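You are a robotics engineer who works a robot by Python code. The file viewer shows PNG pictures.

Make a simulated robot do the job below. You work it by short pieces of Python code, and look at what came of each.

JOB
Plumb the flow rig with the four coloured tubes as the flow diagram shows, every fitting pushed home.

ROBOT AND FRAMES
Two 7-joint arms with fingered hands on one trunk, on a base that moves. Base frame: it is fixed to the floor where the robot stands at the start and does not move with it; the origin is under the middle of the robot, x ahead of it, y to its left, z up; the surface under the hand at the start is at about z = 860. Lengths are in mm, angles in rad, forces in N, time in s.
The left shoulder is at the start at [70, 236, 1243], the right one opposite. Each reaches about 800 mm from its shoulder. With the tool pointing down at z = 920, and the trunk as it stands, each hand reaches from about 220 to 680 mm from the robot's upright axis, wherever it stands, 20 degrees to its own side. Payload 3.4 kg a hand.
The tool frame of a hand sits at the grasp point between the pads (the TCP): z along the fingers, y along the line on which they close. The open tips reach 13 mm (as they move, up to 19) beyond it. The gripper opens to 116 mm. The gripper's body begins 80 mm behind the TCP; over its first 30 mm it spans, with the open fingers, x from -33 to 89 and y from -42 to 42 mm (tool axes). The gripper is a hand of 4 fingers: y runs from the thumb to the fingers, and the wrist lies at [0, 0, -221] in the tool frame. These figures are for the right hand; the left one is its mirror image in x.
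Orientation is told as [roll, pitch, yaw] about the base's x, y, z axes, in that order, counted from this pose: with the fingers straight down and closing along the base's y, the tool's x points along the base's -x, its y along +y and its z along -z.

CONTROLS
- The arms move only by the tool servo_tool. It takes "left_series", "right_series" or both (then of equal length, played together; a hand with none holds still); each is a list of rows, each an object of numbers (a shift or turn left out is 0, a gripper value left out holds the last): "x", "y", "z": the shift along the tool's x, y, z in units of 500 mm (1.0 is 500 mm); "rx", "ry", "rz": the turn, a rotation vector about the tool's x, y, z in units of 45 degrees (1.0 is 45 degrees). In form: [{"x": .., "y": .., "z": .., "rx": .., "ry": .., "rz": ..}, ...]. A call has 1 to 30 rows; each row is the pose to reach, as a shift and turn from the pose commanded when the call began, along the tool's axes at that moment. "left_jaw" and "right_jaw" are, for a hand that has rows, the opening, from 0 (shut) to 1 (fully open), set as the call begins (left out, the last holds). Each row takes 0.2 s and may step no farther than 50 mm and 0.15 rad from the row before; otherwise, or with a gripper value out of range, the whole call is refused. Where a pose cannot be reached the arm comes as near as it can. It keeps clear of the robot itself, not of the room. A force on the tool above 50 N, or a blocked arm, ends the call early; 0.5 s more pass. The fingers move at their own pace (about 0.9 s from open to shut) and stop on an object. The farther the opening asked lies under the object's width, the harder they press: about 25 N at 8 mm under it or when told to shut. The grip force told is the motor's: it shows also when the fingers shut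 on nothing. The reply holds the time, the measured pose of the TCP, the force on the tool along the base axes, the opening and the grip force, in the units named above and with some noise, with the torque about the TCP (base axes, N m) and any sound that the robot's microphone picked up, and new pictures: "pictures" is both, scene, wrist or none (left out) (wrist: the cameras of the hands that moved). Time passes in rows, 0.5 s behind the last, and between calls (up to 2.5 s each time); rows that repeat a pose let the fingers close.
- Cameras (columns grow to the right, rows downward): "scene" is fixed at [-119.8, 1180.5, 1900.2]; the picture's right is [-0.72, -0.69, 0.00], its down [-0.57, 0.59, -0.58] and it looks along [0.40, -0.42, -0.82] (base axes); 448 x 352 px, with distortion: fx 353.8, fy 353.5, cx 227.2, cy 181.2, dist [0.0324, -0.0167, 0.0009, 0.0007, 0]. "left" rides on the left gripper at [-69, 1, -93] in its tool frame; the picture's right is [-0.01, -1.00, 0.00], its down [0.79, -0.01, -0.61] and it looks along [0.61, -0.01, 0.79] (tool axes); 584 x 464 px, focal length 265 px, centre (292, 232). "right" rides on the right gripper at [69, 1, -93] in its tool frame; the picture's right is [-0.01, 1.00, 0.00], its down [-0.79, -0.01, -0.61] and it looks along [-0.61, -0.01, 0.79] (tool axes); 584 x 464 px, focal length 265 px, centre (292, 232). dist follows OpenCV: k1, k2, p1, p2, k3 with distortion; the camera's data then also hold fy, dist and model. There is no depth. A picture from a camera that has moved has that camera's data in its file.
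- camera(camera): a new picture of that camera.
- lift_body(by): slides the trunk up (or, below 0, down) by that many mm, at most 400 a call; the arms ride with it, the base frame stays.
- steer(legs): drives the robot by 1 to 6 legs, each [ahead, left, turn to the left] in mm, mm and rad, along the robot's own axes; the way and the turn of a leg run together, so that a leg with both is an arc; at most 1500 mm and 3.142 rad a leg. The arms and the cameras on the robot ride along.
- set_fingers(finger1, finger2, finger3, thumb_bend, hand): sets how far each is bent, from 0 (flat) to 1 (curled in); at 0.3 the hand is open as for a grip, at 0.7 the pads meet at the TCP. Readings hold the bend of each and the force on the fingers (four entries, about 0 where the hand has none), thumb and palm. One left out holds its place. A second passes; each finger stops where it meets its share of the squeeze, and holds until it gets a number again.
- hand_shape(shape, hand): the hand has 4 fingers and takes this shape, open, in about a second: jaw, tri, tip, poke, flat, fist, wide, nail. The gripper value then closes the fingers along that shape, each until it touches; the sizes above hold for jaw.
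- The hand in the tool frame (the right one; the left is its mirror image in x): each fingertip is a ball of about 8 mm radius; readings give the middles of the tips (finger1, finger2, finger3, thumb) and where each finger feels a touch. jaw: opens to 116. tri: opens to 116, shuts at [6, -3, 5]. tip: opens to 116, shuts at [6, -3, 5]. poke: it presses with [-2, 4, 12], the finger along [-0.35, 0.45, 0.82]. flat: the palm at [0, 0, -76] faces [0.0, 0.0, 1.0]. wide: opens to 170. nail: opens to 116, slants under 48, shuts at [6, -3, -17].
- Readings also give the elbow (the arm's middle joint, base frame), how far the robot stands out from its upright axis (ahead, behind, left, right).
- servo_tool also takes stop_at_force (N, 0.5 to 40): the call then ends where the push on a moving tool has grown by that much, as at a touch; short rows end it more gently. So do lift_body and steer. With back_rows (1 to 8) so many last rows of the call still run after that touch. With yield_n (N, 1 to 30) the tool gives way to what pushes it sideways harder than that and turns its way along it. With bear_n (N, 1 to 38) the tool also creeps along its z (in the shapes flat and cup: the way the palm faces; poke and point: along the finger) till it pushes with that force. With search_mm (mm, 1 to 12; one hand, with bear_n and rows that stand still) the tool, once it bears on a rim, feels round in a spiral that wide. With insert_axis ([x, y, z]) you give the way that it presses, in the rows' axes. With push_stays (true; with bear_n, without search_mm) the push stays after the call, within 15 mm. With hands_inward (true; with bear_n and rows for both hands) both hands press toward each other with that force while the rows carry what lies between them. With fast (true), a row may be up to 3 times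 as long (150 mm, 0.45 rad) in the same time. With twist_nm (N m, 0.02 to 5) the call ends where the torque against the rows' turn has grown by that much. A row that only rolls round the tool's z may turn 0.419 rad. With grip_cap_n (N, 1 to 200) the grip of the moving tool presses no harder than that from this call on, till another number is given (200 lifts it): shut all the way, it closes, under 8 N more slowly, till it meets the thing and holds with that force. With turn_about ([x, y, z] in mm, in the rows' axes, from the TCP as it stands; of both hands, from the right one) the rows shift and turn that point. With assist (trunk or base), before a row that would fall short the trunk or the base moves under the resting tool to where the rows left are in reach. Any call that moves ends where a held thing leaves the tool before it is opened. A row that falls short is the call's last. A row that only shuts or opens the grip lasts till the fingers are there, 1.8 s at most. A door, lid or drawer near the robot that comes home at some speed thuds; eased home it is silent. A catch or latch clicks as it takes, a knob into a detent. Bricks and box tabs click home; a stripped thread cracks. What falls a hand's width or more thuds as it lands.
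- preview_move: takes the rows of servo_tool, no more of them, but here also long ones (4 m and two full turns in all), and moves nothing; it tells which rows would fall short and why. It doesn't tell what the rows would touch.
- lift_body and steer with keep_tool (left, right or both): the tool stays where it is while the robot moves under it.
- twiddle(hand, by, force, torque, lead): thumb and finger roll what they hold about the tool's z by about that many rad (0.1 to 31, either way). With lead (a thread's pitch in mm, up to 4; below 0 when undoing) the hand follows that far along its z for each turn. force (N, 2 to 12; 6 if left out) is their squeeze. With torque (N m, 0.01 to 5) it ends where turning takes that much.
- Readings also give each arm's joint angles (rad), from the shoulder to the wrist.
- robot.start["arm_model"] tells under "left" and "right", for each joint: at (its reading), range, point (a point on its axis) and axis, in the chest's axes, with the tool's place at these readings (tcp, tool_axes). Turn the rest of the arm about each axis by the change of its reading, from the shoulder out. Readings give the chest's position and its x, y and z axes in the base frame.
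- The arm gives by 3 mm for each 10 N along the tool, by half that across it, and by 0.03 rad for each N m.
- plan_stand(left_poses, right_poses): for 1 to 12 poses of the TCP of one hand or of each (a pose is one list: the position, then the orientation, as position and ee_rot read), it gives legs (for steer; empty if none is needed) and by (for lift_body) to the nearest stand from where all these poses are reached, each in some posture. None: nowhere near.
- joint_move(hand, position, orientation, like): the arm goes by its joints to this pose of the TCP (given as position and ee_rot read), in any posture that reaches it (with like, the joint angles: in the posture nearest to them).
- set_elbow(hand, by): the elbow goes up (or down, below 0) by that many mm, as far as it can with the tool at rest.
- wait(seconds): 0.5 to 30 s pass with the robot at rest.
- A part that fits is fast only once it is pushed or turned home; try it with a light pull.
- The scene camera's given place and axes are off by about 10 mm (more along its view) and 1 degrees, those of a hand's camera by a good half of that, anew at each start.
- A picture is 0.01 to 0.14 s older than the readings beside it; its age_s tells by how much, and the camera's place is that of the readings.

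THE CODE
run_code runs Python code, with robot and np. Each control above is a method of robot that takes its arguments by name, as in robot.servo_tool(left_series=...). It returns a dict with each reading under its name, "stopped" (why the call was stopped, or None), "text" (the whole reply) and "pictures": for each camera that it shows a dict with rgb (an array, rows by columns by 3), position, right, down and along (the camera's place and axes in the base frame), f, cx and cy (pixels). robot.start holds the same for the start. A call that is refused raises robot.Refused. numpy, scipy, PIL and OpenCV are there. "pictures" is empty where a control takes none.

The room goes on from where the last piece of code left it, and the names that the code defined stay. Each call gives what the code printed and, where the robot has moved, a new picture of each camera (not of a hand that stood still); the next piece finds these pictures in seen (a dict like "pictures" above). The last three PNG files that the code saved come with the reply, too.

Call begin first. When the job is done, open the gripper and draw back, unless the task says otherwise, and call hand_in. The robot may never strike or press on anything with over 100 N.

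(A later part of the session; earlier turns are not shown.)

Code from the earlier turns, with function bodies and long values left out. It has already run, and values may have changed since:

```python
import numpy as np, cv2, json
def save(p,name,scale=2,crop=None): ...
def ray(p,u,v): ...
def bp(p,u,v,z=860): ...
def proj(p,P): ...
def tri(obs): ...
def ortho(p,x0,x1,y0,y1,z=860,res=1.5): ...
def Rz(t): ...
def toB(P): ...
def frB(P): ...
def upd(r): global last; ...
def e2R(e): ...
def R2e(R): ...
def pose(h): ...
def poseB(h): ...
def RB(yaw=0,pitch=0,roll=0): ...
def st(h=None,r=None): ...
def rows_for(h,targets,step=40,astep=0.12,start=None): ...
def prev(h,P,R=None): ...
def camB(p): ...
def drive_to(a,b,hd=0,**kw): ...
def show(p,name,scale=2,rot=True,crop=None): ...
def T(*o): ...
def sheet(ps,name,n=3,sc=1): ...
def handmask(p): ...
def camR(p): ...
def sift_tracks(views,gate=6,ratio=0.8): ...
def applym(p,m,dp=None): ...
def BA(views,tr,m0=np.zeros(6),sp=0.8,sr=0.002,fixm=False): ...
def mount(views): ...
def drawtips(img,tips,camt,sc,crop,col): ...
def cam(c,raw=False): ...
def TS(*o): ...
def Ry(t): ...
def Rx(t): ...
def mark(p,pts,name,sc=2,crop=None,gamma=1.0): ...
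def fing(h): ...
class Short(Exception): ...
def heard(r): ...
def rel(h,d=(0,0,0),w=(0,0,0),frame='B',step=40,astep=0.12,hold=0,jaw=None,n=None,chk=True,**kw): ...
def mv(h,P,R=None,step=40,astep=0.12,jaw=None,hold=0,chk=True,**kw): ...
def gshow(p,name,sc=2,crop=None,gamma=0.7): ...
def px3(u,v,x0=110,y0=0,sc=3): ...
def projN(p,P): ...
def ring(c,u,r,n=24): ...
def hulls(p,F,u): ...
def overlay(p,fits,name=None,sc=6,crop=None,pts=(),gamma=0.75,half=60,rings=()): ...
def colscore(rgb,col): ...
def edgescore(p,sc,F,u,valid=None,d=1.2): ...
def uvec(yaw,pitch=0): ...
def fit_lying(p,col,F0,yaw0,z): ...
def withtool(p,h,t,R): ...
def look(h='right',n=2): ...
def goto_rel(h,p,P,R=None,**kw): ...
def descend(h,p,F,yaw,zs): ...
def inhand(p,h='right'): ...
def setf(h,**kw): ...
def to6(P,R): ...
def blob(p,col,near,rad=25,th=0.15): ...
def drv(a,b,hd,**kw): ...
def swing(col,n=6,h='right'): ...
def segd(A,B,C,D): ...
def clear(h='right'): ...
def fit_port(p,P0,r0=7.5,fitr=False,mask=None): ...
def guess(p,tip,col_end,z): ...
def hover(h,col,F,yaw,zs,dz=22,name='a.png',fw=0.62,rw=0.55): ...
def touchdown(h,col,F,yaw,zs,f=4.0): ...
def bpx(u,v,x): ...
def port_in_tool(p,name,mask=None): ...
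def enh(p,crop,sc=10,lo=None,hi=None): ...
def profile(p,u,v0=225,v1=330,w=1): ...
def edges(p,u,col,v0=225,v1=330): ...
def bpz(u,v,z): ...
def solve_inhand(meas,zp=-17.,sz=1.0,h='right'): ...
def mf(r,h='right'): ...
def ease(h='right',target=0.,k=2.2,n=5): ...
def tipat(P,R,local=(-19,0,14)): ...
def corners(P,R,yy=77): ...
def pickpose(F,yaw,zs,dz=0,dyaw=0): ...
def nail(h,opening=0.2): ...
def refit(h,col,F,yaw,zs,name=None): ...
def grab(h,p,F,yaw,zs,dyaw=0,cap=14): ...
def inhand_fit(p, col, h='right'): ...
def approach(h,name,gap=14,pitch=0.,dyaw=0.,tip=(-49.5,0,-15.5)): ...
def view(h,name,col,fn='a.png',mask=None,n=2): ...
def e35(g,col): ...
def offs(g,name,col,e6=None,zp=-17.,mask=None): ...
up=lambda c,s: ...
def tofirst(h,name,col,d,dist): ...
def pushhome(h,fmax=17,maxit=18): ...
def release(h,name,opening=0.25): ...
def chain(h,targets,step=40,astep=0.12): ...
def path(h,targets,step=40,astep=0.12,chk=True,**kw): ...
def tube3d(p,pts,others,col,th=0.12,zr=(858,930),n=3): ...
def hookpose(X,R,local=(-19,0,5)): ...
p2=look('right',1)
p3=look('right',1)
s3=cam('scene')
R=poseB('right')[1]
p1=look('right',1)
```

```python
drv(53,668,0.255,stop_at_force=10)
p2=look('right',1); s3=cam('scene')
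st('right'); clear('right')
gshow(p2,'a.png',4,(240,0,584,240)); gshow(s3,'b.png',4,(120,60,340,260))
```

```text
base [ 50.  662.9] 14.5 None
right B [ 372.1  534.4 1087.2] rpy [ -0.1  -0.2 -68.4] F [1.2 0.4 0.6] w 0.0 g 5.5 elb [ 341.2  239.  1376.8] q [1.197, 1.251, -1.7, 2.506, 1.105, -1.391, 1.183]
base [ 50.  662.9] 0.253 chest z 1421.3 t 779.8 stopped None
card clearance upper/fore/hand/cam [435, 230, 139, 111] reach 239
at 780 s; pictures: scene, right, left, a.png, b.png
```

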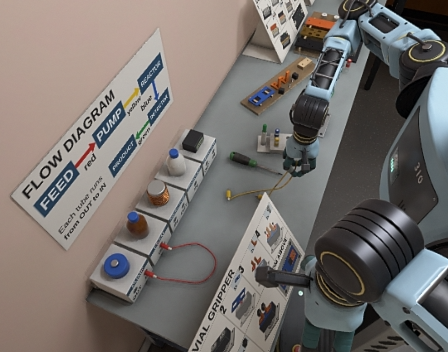

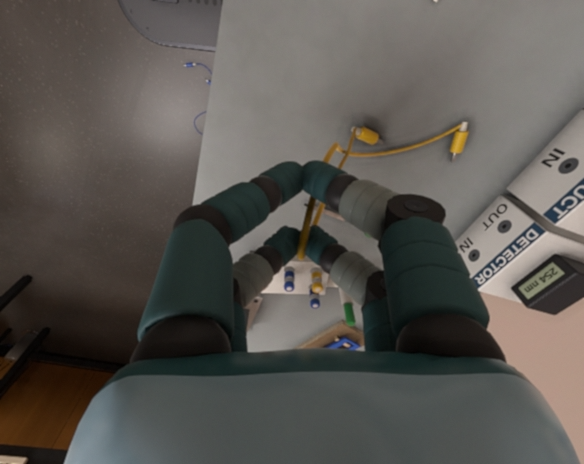

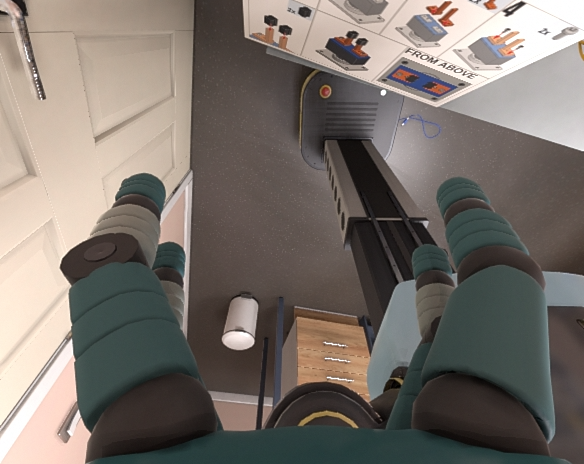

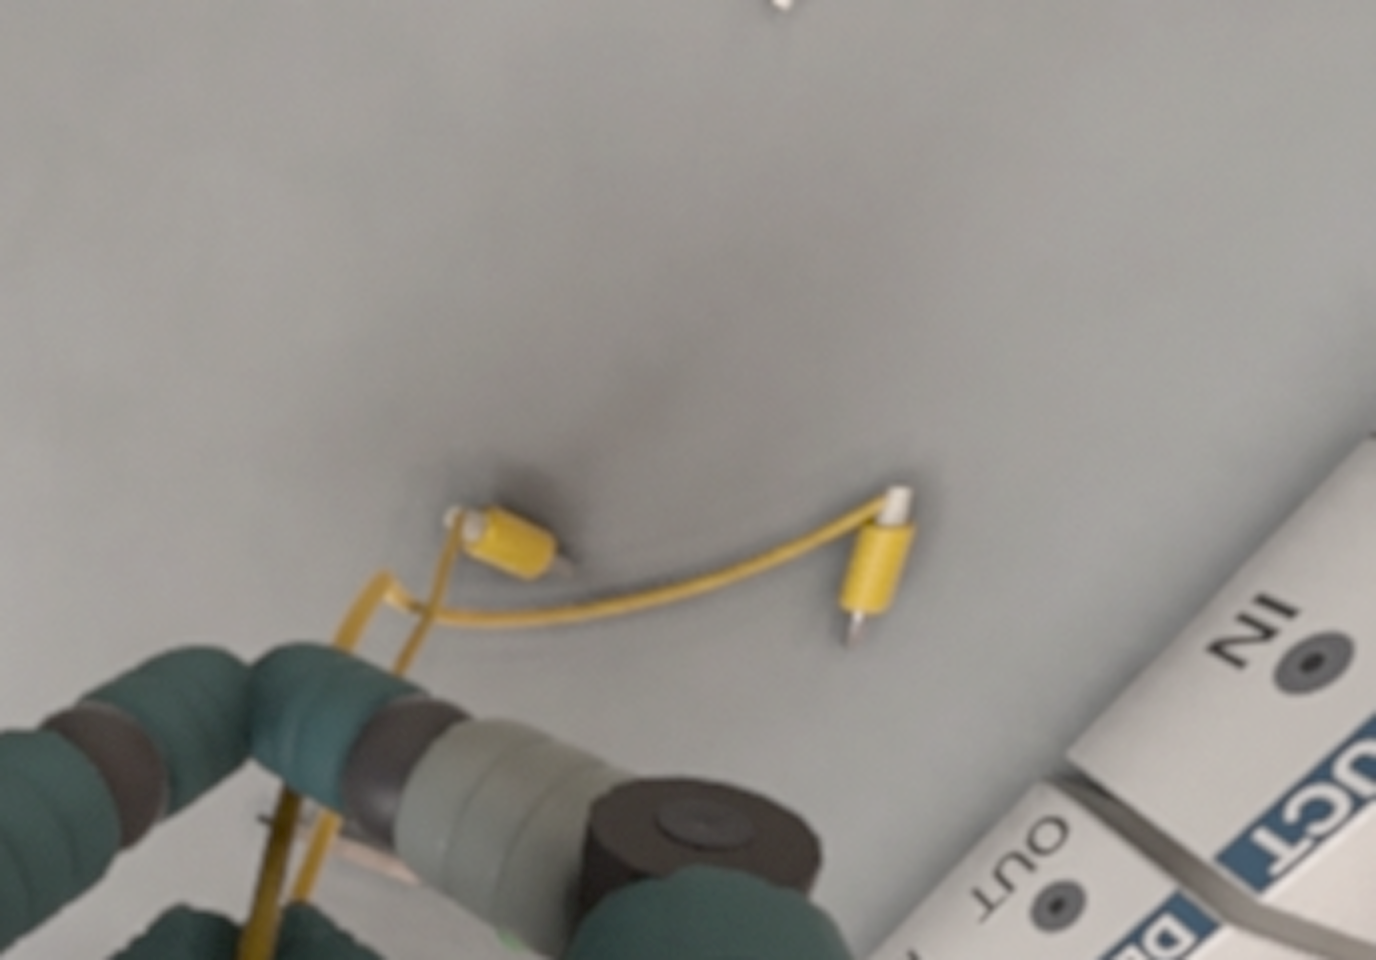

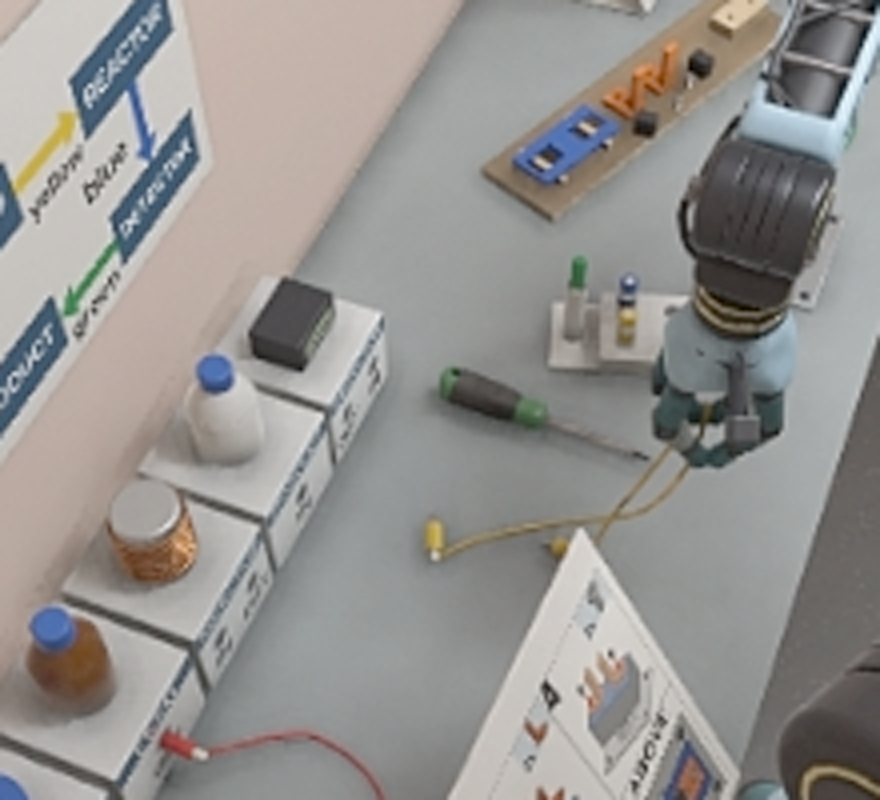

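```python
R=poseB('right')[1]
chain('right',[((365,532,1030),R),((345,528,970),R),((325,525,915),R)],step=8)
mv('right',(365,532,1030),step=6); p1=look('right',1)
mv('right',(345,528,970),step=6); p2=look('right',1); s3=cam('scene')
st('right'); clear('right')
sheet([p1,p2],'a.png',2,1.5); gshow(s3,'b.png',4,(120,60,340,260))
```

```text
24 every row is in reach
right B [347.  528.5 969.6] rpy [ -0.2  -0.2 -68.4] F [-0.2 -0.3  0.3] w 0.0 g 4.8 elb [ 346.6  258.5 1326.9] q [0.927, 1.115, -1.848, 2.283, 0.738, -1.18, 1.265]
base [ 50.2 663. ] 0.253 chest z 1421.8 t 785.9 stopped None
card clearance upper/fore/hand/cam [424, 167, 154, 129] reach 296
at 786 s; pictures: scene, right, a.png, b.png
```

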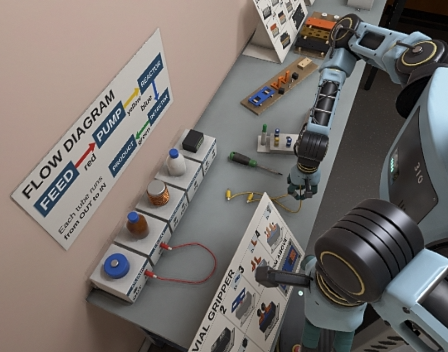

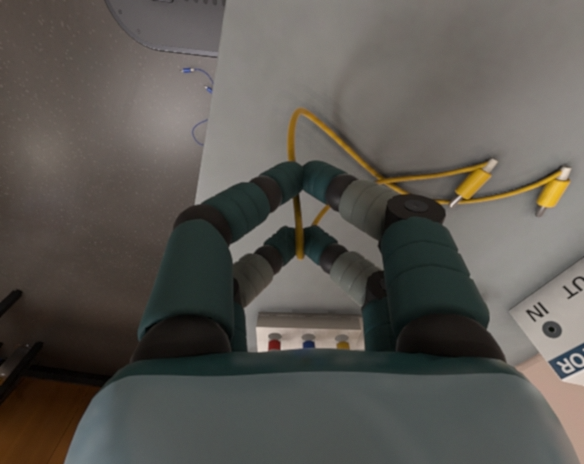

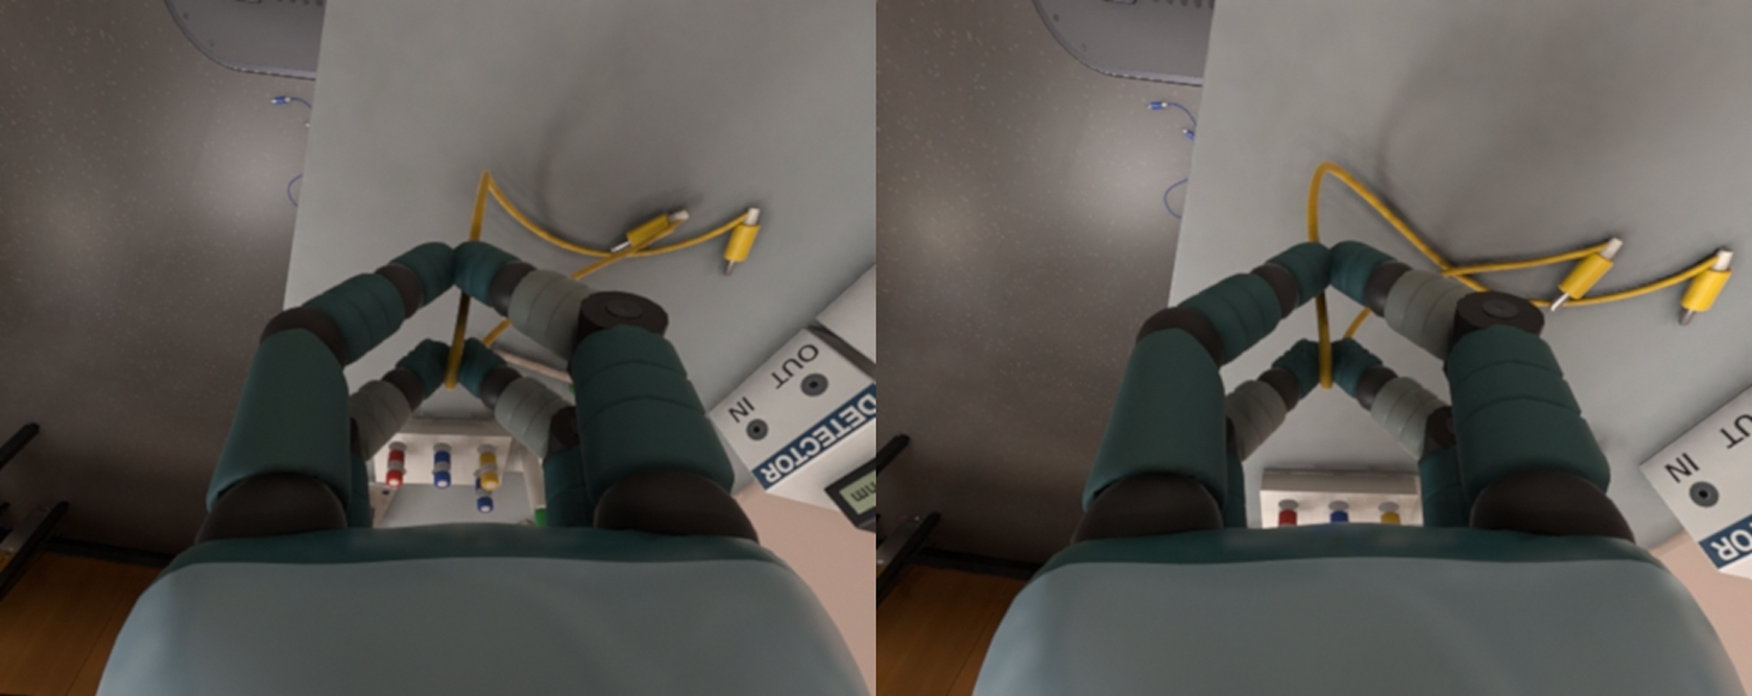

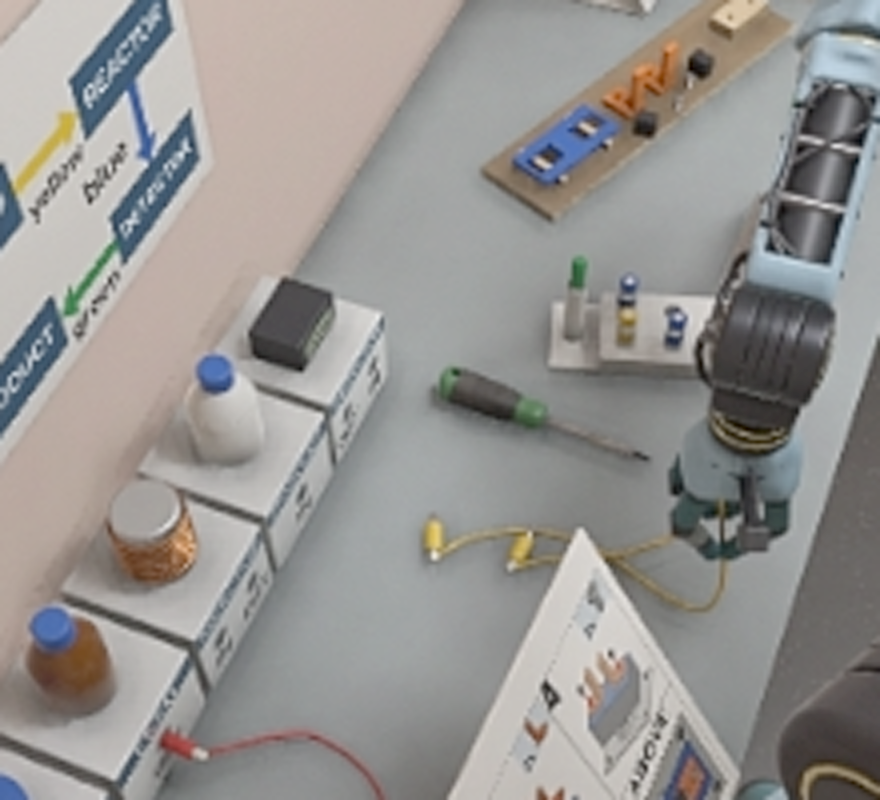

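```python
R=poseB('right')[1]
chain('right',[((315,520,935),R),((295,515,900),R)],step=6)
mv('right',(315,520,935),step=5); p1=look('right',1)
mv('right',(295,515,900),step=5); p2=look('right',1); s3=cam('scene')
st('right'); clear('right')
sheet([p1,p2],'a.png',2,1.5); gshow(s3,'b.png',4,(120,60,340,260))
```

```text
15 every row is in reach
right B [295.6 516.6 900.9] rpy [ -0.1  -0.2 -68.4] F [ 0.1 -0.   0.2] w 0.0 g 5.0 elb [ 333.   269.8 1295.6] q [0.745, 1.019, -1.95, 2.14, 0.476, -1.059, 1.412]
base [ 50.2 663. ] 0.253 chest z 1422.1 t 790.6 stopped None
card clearance upper/fore/hand/cam [416, 192, 192, 187] reach 328
at 791 s; pictures: scene, right, a.png, b.png
```

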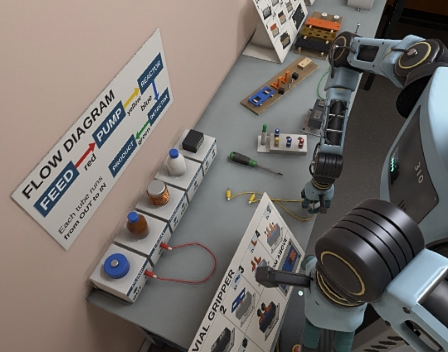

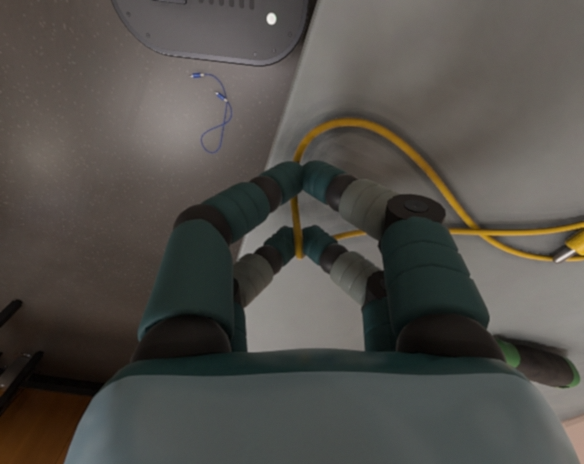

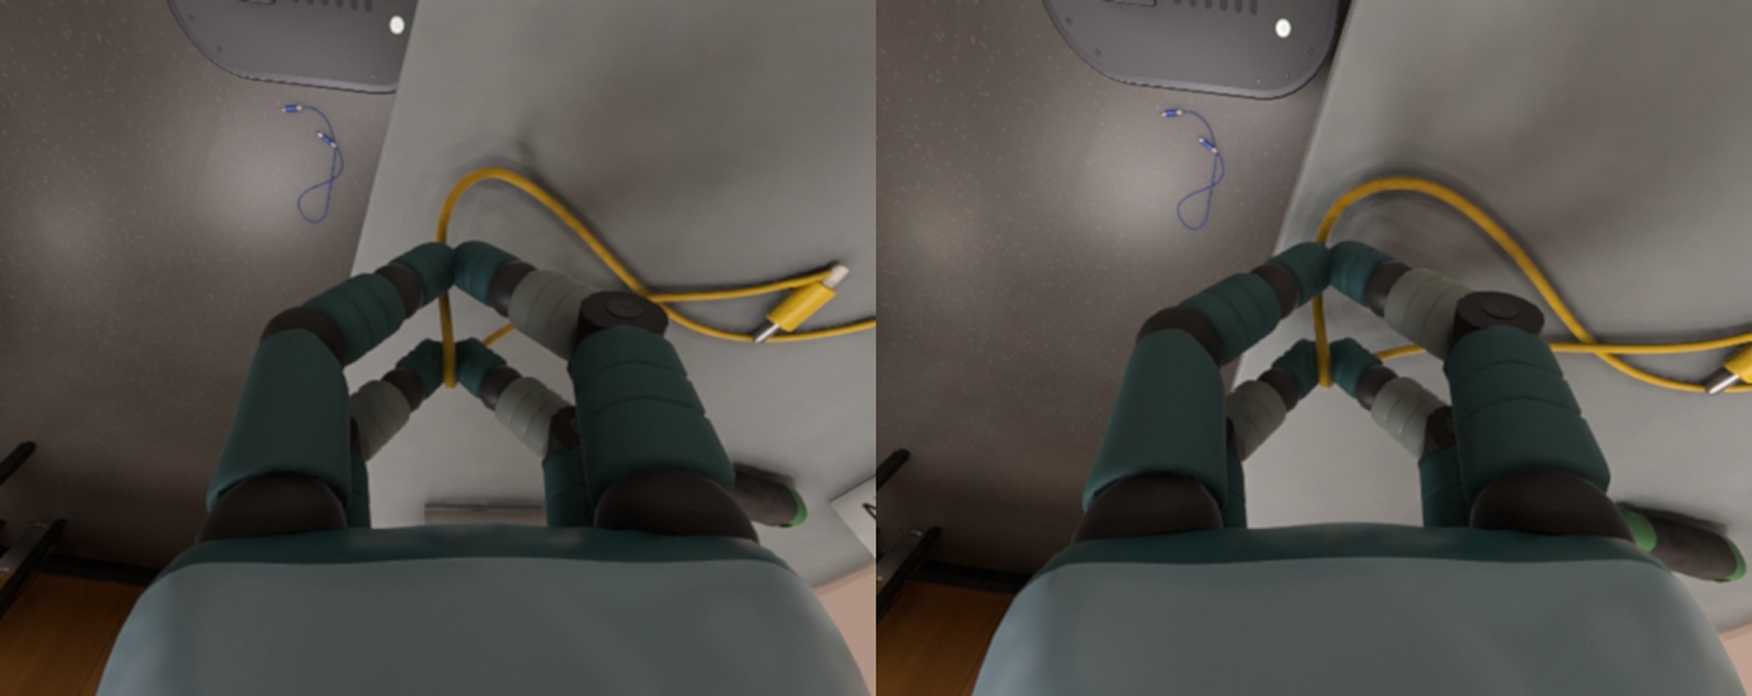

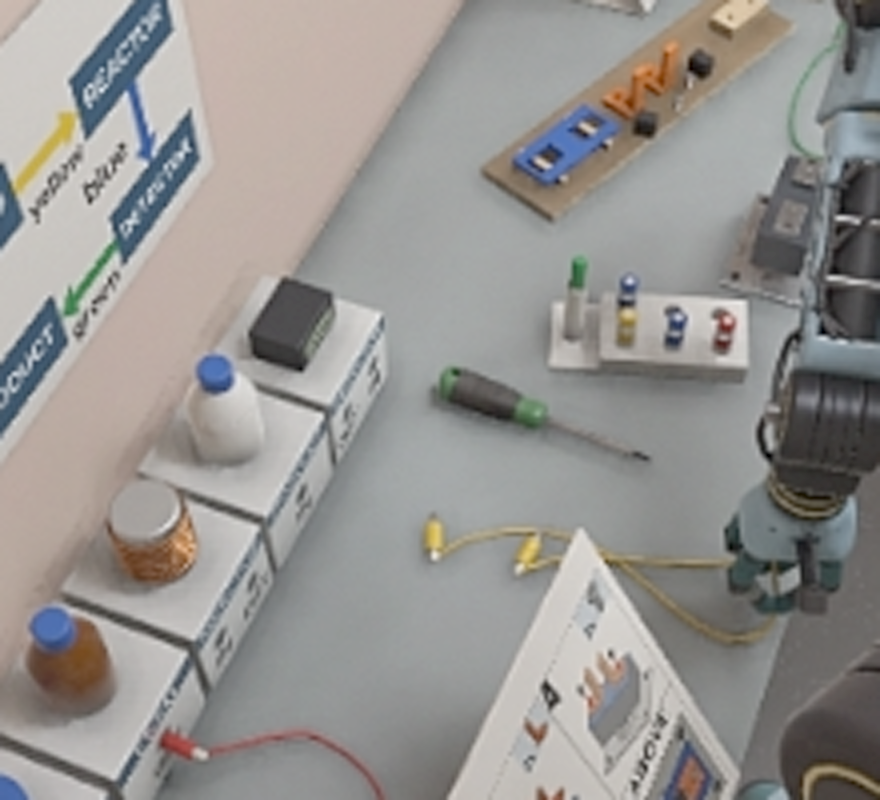

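```python
R=poseB('right')[1]
mv('right',(293,470,890),step=5,stop_at_force=5)
rel('right',jaw=0.4,hold=5)
p1=look('right',1)
mv('right',(330,480,960),step=12)
mv('right',(520,560,980),step=20,hold=1)
p2=look('right',2)
st('right'); clear('right')
gshow(p1,'b.png',1.5); gshow(p2,'a.png',2.5)
```

```text
right B [519.  561.  980.6] rpy [ -0.3  -0.3 -68.3] F [0.8 0.1 0.9] w 45.6 g 0.3 elb [ 399.8  312.7 1334.3] q [1.148, 0.874, -1.733, 1.737, 1.196, -1.155, 0.843]
base [ 50.2 663. ] 0.253 chest z 1420.8 t 800.0 stopped None
card clearance upper/fore/hand/cam [398, 165, 147, 101] reach 418
at 800 s; pictures: scene, right, b.png, a.png
```

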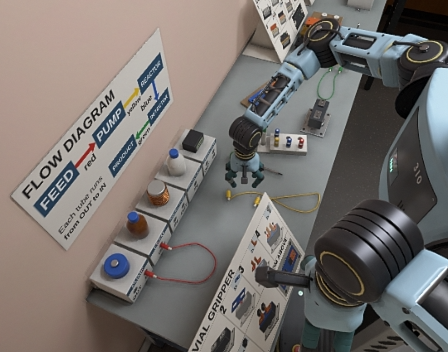

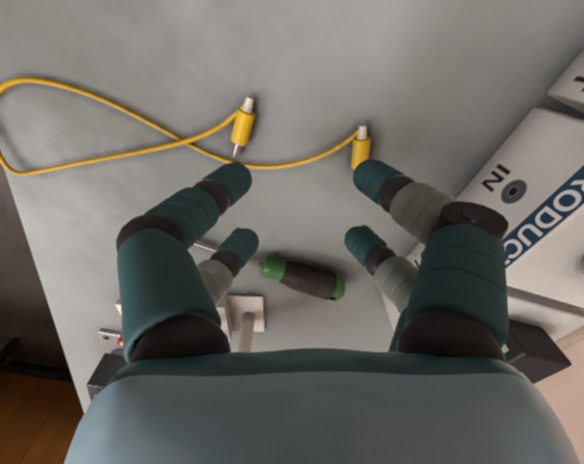

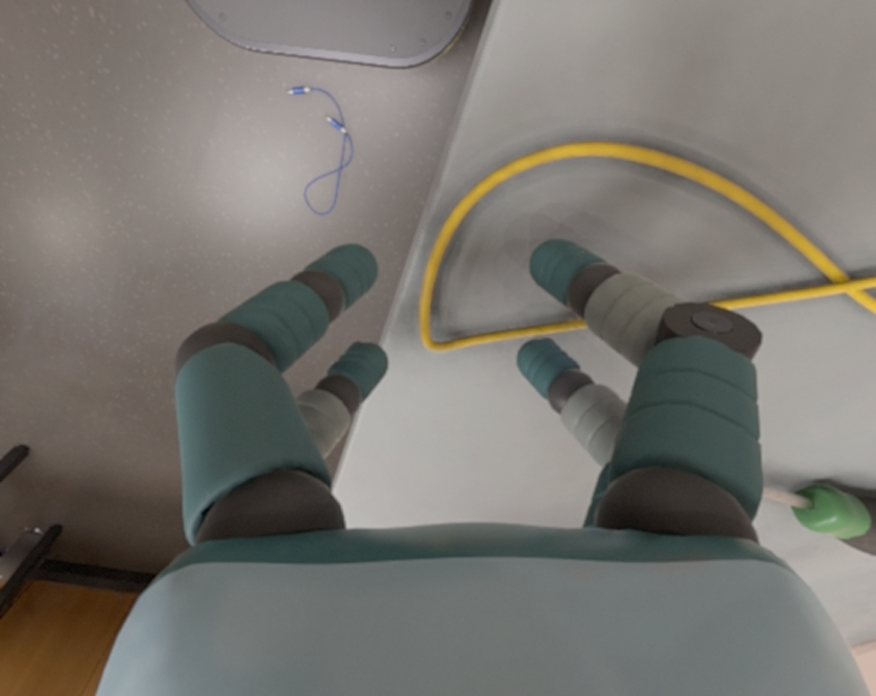

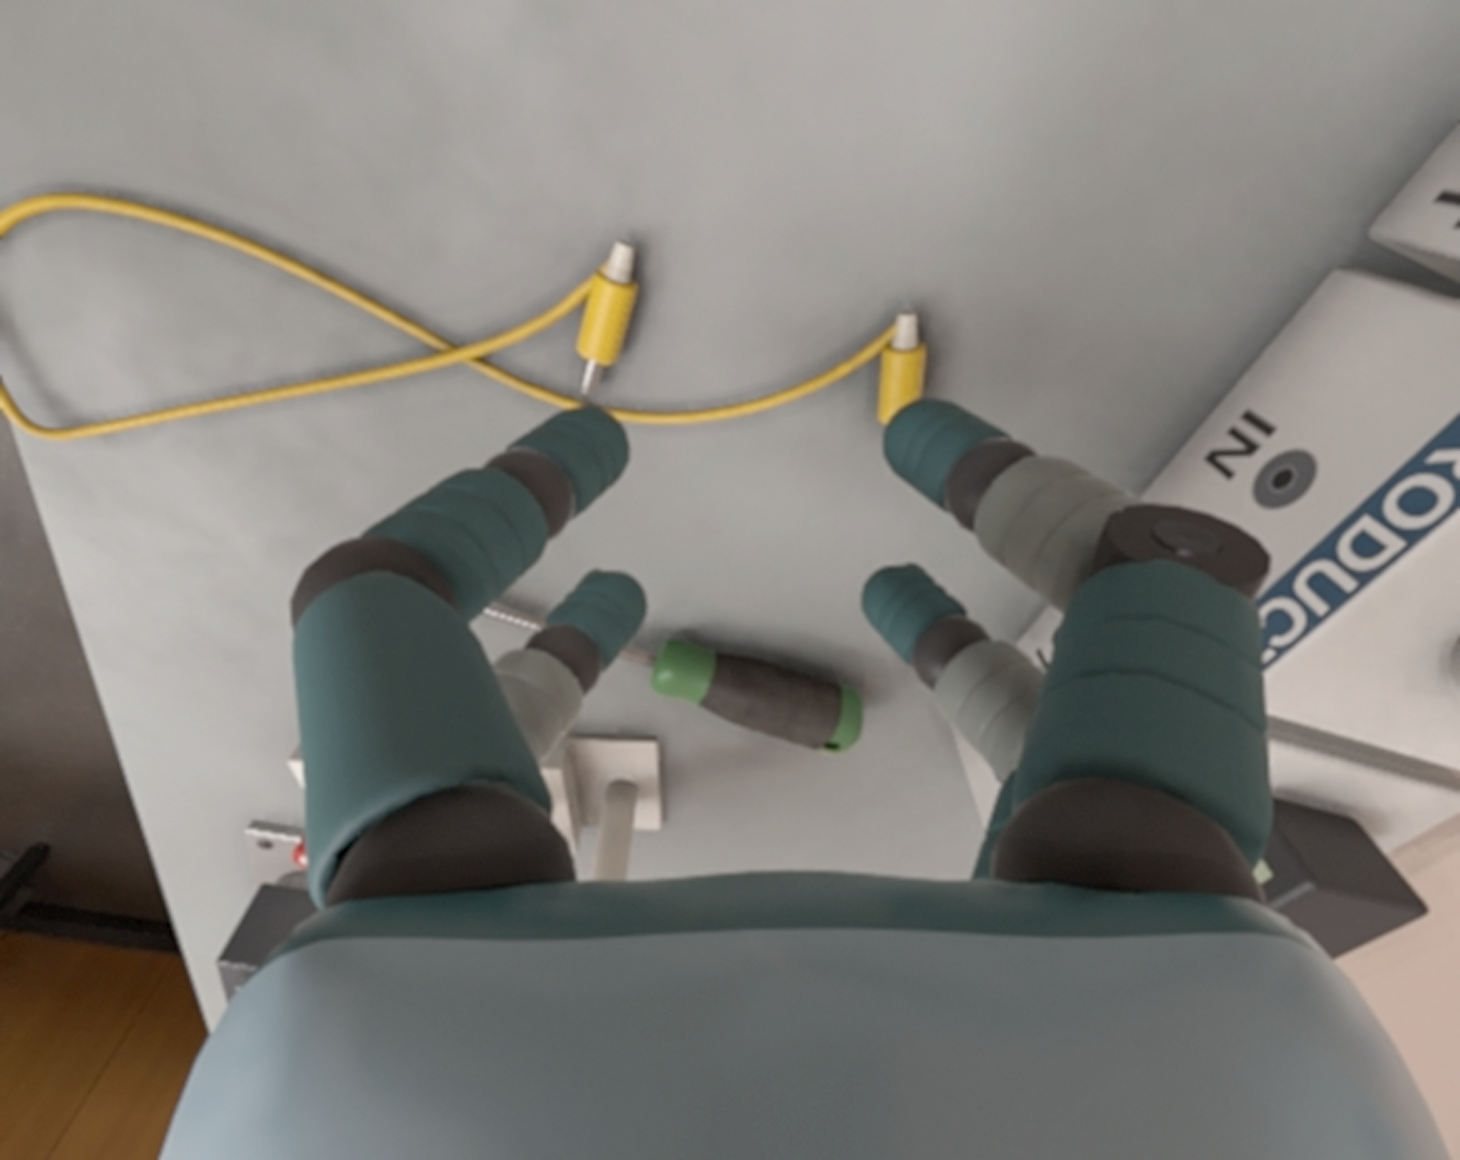

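```python
h='right'
F,yaw=guess(p2,(898/2.5,455/2.5),(907/2.5,313/2.5),867); F,yaw=fit_lying(p2,'yellow',F,yaw,867); print(F,np.degrees(yaw))
F2,yaw2=guess(p2,(588/2.5,395/2.5),(624/2.5,242/2.5),867); F2,yaw2=fit_lying(p2,'yellow',F2,yaw2,867); print(F2,np.degrees(yaw2))
nail(h,0.2)
P,R=pickpose(F,yaw,860,45); corners(P,R)
mv(h,P+uvec(yaw)*0,R,step=15,hold=2,stop_at_force=6); clear(h)
p,F,yaw=refit(h,'yellow',F,yaw,860,'a.png'); gshow(p,'b.png',2); fing(h)
```

```text
[576.8 555.2 867. ] -68.78890138691433
[472.7 540.8 867. ] -93.19868295877842
[[504.0, 531.0, 939.0], [647.0, 586.0, 939.0], [481.0, 588.0, 939.0], [625.0, 644.0, 939.0]]
card clearance upper/fore/hand/cam [325, 165, 167, 158] reach 508
fit [575.4 556.7 867. ] -65.2 in tool [-33.9  -0.8  30.3]
tips [[19.9, 20.1, -17.6], [-19.2, 19.7, -16.8], [-19.0, -20.2, -17.1], [19.3, -20.0, -16.9]] ff [0.0, 0.1, 0.0, 0.0, 0.0, 0.1] bend [0.67, 0.66, 0.66, 0.48] T [-0.01, -0.01, 0.0]
at 808 s; pictures: scene, right, a.png, b.png
```

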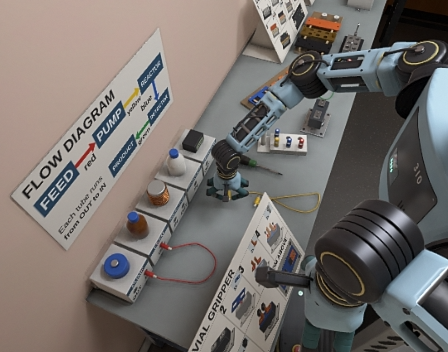

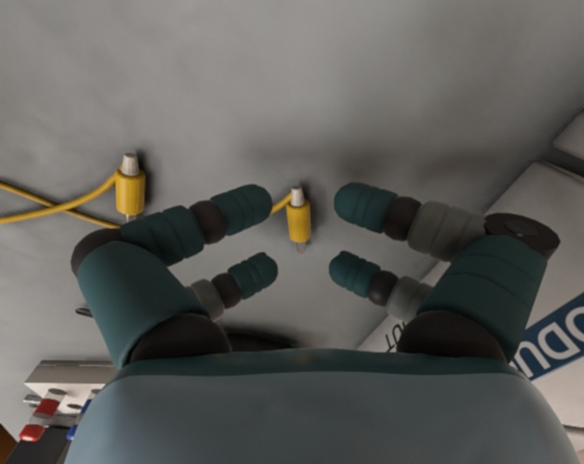

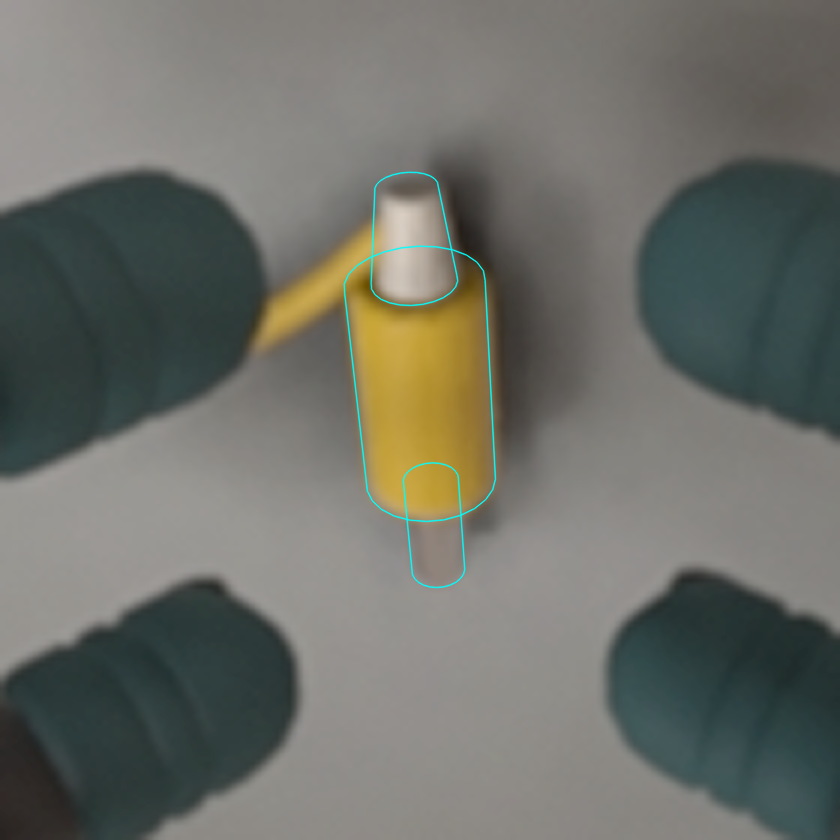

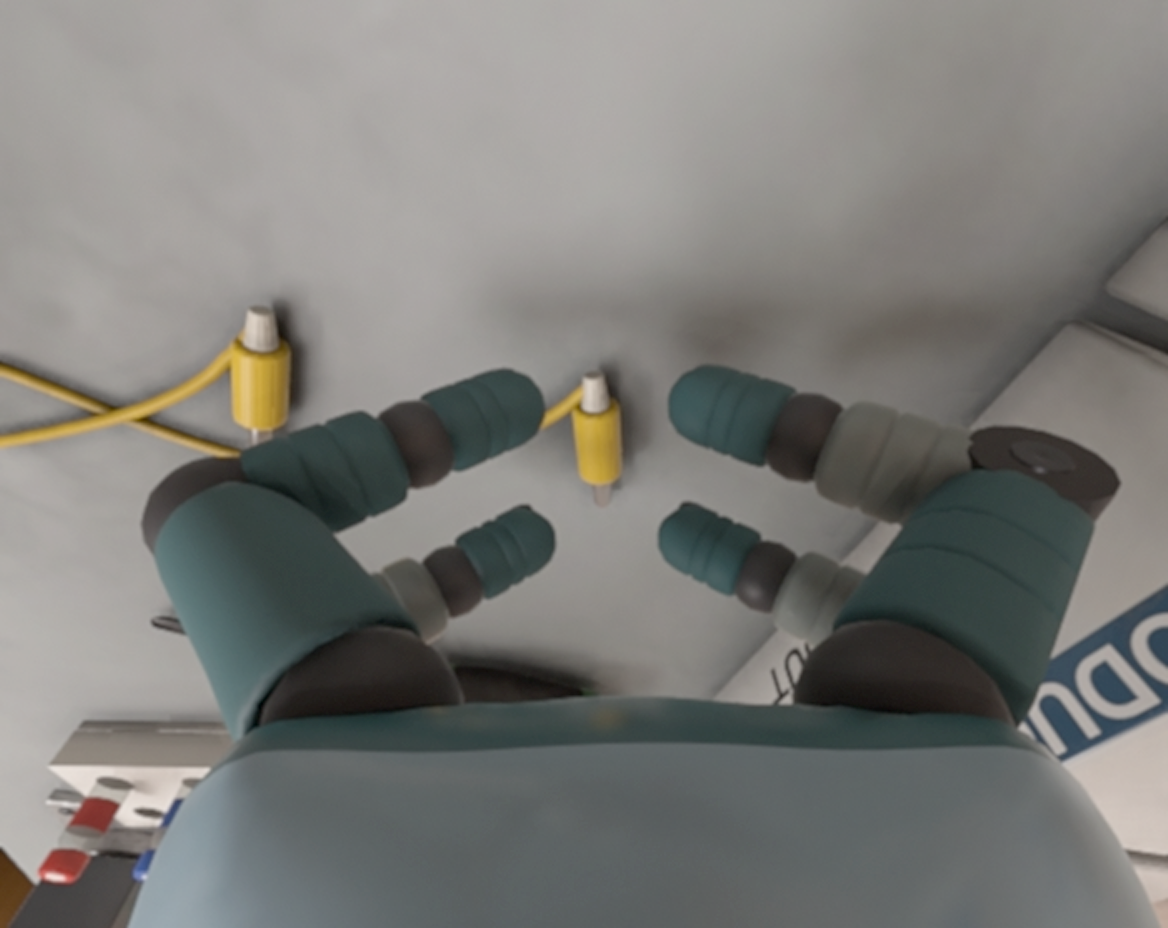

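```python
Fq,yq=fit_lying(p2,'yellow',F,yaw,867)
u=uvec(yaw); v=uvec(yaw+np.pi/2)
for px in [(890,335),(850,365),(800,393),(750,410),(680,420),(610,412)]:
    X=bp(p2,px[0]/2.5,px[1]/2.5,862.5)-Fq; print(round(X@u,1),round(X@v,1))
for px in [(372,235),(260,335)]:
    c=projN(p,F-u*8).astype(int); X=bp(p,c[0]-70+px[0]/6,c[1]-70+px[1]/6,862.5)-F; print('near',round(X@u,1),round(X@v,1))
```

```text
-29.1 -2.9
-20.0 -15.7
-11.4 -32.8
-6.5 -50.5
-4.5 -75.8
-9.4 -100.2
near -28.1 -3.9
near -17.2 -16.7
at 808 s; pictures: none, as the robot has not moved
```

```python
rel(h,jaw=0.165,hold=4); fing(h)
P,R=pickpose(F+uvec(yaw)*6,yaw,860,20)
mv(h,P,R,step=8,hold=2,stop_at_force=5)
p,F,yaw=refit(h,'yellow',F,yaw,860,'b.png')
qa,qb=grab(h,p,F+uvec(yaw)*6,yaw,860,cap=10)
```

```text
tips [[19.2, 17.6, -17.4], [-18.9, 16.9, -16.9], [-18.5, -17.3, -17.2], [18.9, -17.0, -16.8]] ff [0.1, 0.0, 0.0, 0.1, 0.0, 0.1] bend [0.69, 0.69, 0.69, 0.48] T [-0.03, 0.0, 0.0]
fit [575.5 557.9 867. ] -66.0 in tool [-27.4   1.8   5.7]
STOPPED stopped in row 11 (right hand): the force on the tool changed by as much as was asked; the commanded pose now lies on the row's line, as far along as the tool got
right B [565.1 584.9 852.4] rpy [  0.3   0.  -65.9] F [ 0.5 -0.6  1.4] w 19.1 g 0.0 elb [ 400.3  404.9 1265.6] q [0.937, 0.48, -1.724, 1.019, 1.257, -0.906, 0.529]
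base [ 50.2 663. ] 0.253 chest z 1422.1 t 814.8 stopped stopped in row 11 (right hand): the force on the tool changed by as much as was asked; the commanded pose now lies on the row's line, as far along as the tool got
tips [[19.2, 17.6, -17.4], [-18.9, 16.9, -16.9], [-19.1, -17.6, -18.3], [19.1, -17.5, -17.3]] ff [0.0, 0.0, 0.1, 0.0, 0.0, 0.0] bend [0.69, 0.69, 0.69, 0.48] T [-0.02, -0.0, 0.0]
tips [[18.9, 6.6, -16.3], [-18.6, 12.5, -18.0], [-19.1, -13.3, -18.3], [19.0, -4.0, -16.0]] ff [0.0, 4.1, 4.2, 0.0, 0.1, 0.0] bend [0.76, 0.73, 0.72, 0.58] T [0.04, 0.02, 0.02]
tips [[19.0, 6.6, -16.0], [-19.0, 10.4, -18.4], [-19.1, -13.3, -18.3], [19.0, -4.0, -16.0]] ff [0.0, 7.0, 7.1, 0.1, 0.0, 0.0] bend [0.76, 0.73, 0.72, 0.58] T [0.0, -0.02, -0.01]
[None, [-18.5, 5.5, -15.9], [-19.2, -7.0, -16.1], None]
at 819 s; pictures: scene, right, b.png, a.png
```

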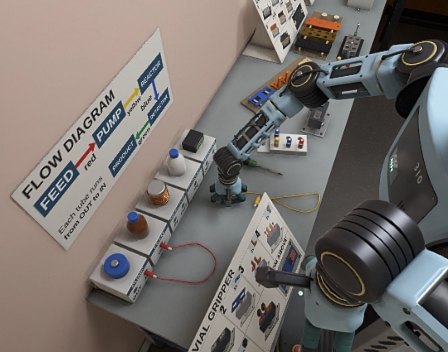

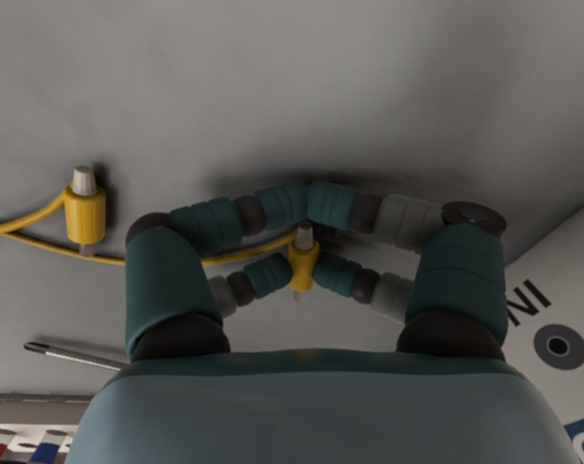

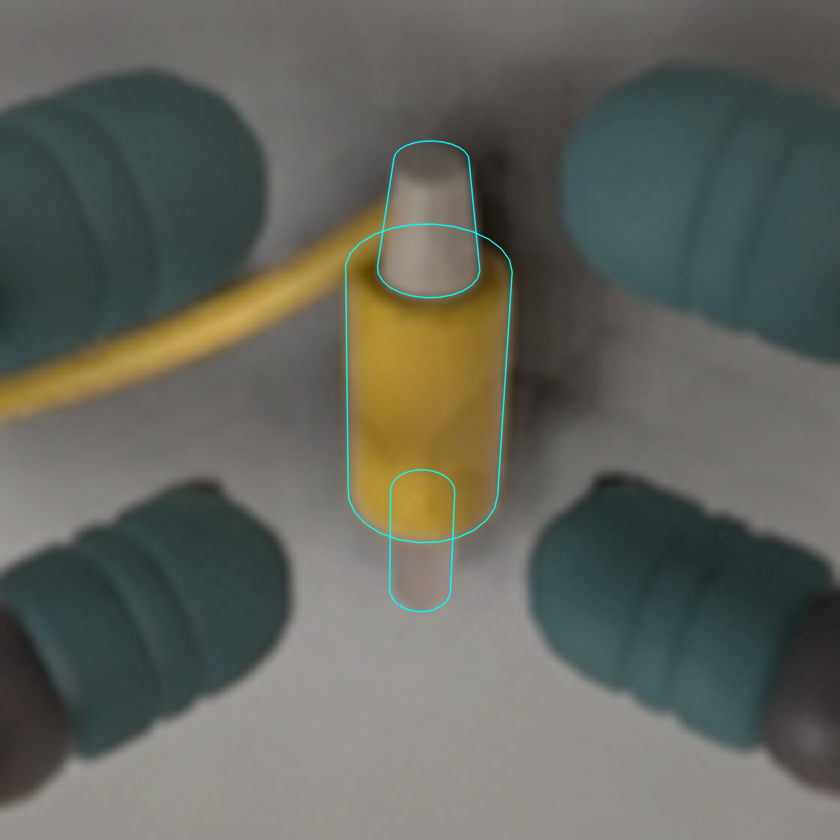

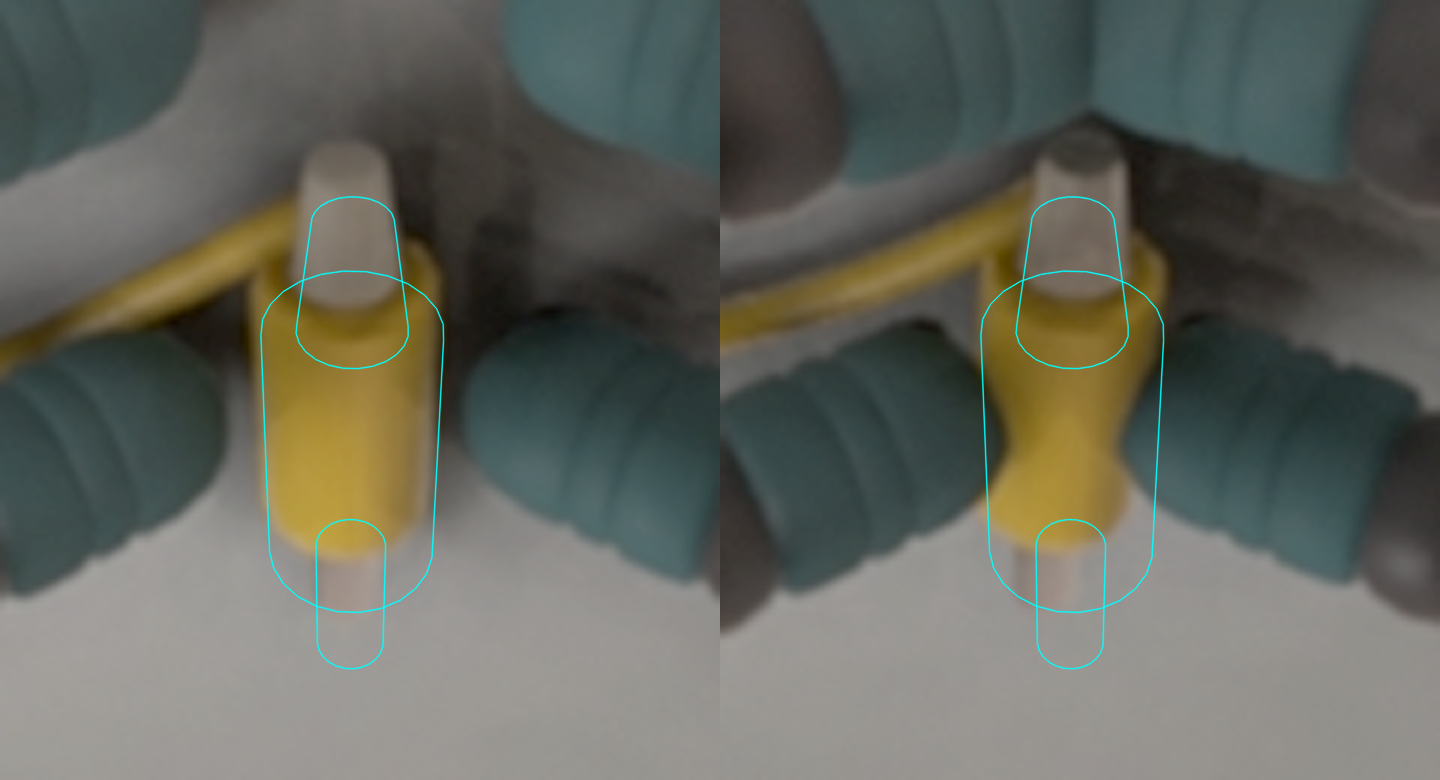

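```python
P0,R0=poseB(h); pin=P0+R0@[-19,0,-16]
yw=np.radians(-26); R=RB(yw); P=pin+[12,14,0]-R@[-19,0,-16]
mv(h,P,R,step=5,astep=0.07,hold=1,stop_at_force=4)
r=rel(h,(0,0,12),frame='T',step=0.7,stop_at_force=2.5,chk=False); st(h)
g1=look(h)
rel(h,jaw=0.2,hold=5,grip_cap_n=5,chk=False)
rel(h,(0,0,16),step=4,hold=1)
P0,R0=poseB(h); F=P0+R0@[-29,0,0]
p,F,yaw=refit(h,'yellow',F,yw,860,'a.png'); gshow(p,'b.png',2)
```

```text
STOPPED stopped in row 14 (right hand): the force on the tool changed by as much as was asked; the commanded pose now lies on the row's line, as far along as the tool got
right B [568.1 590.3 853. ] rpy [  0.   -0.2 -25.9] F [-0.  -0.9  0.9] w 0.1 g 4.5 elb [ 401.3  413.1 1266.5] q [0.946, 0.45, -1.733, 0.979, 1.281, -0.911, -0.187]
base [ 50.2 663. ] 0.253 chest z 1421.5 t 825.0 stopped stopped in row 14 (right hand): the force on the tool changed by as much as was asked; the commanded pose now lies on the row's line, as far along as the tool got
fit [593.3 575.8 867. ] -28.0 in tool [-29.7  -0.3   1.8]
at 828 s; pictures: scene, right, a.png, b.png
```

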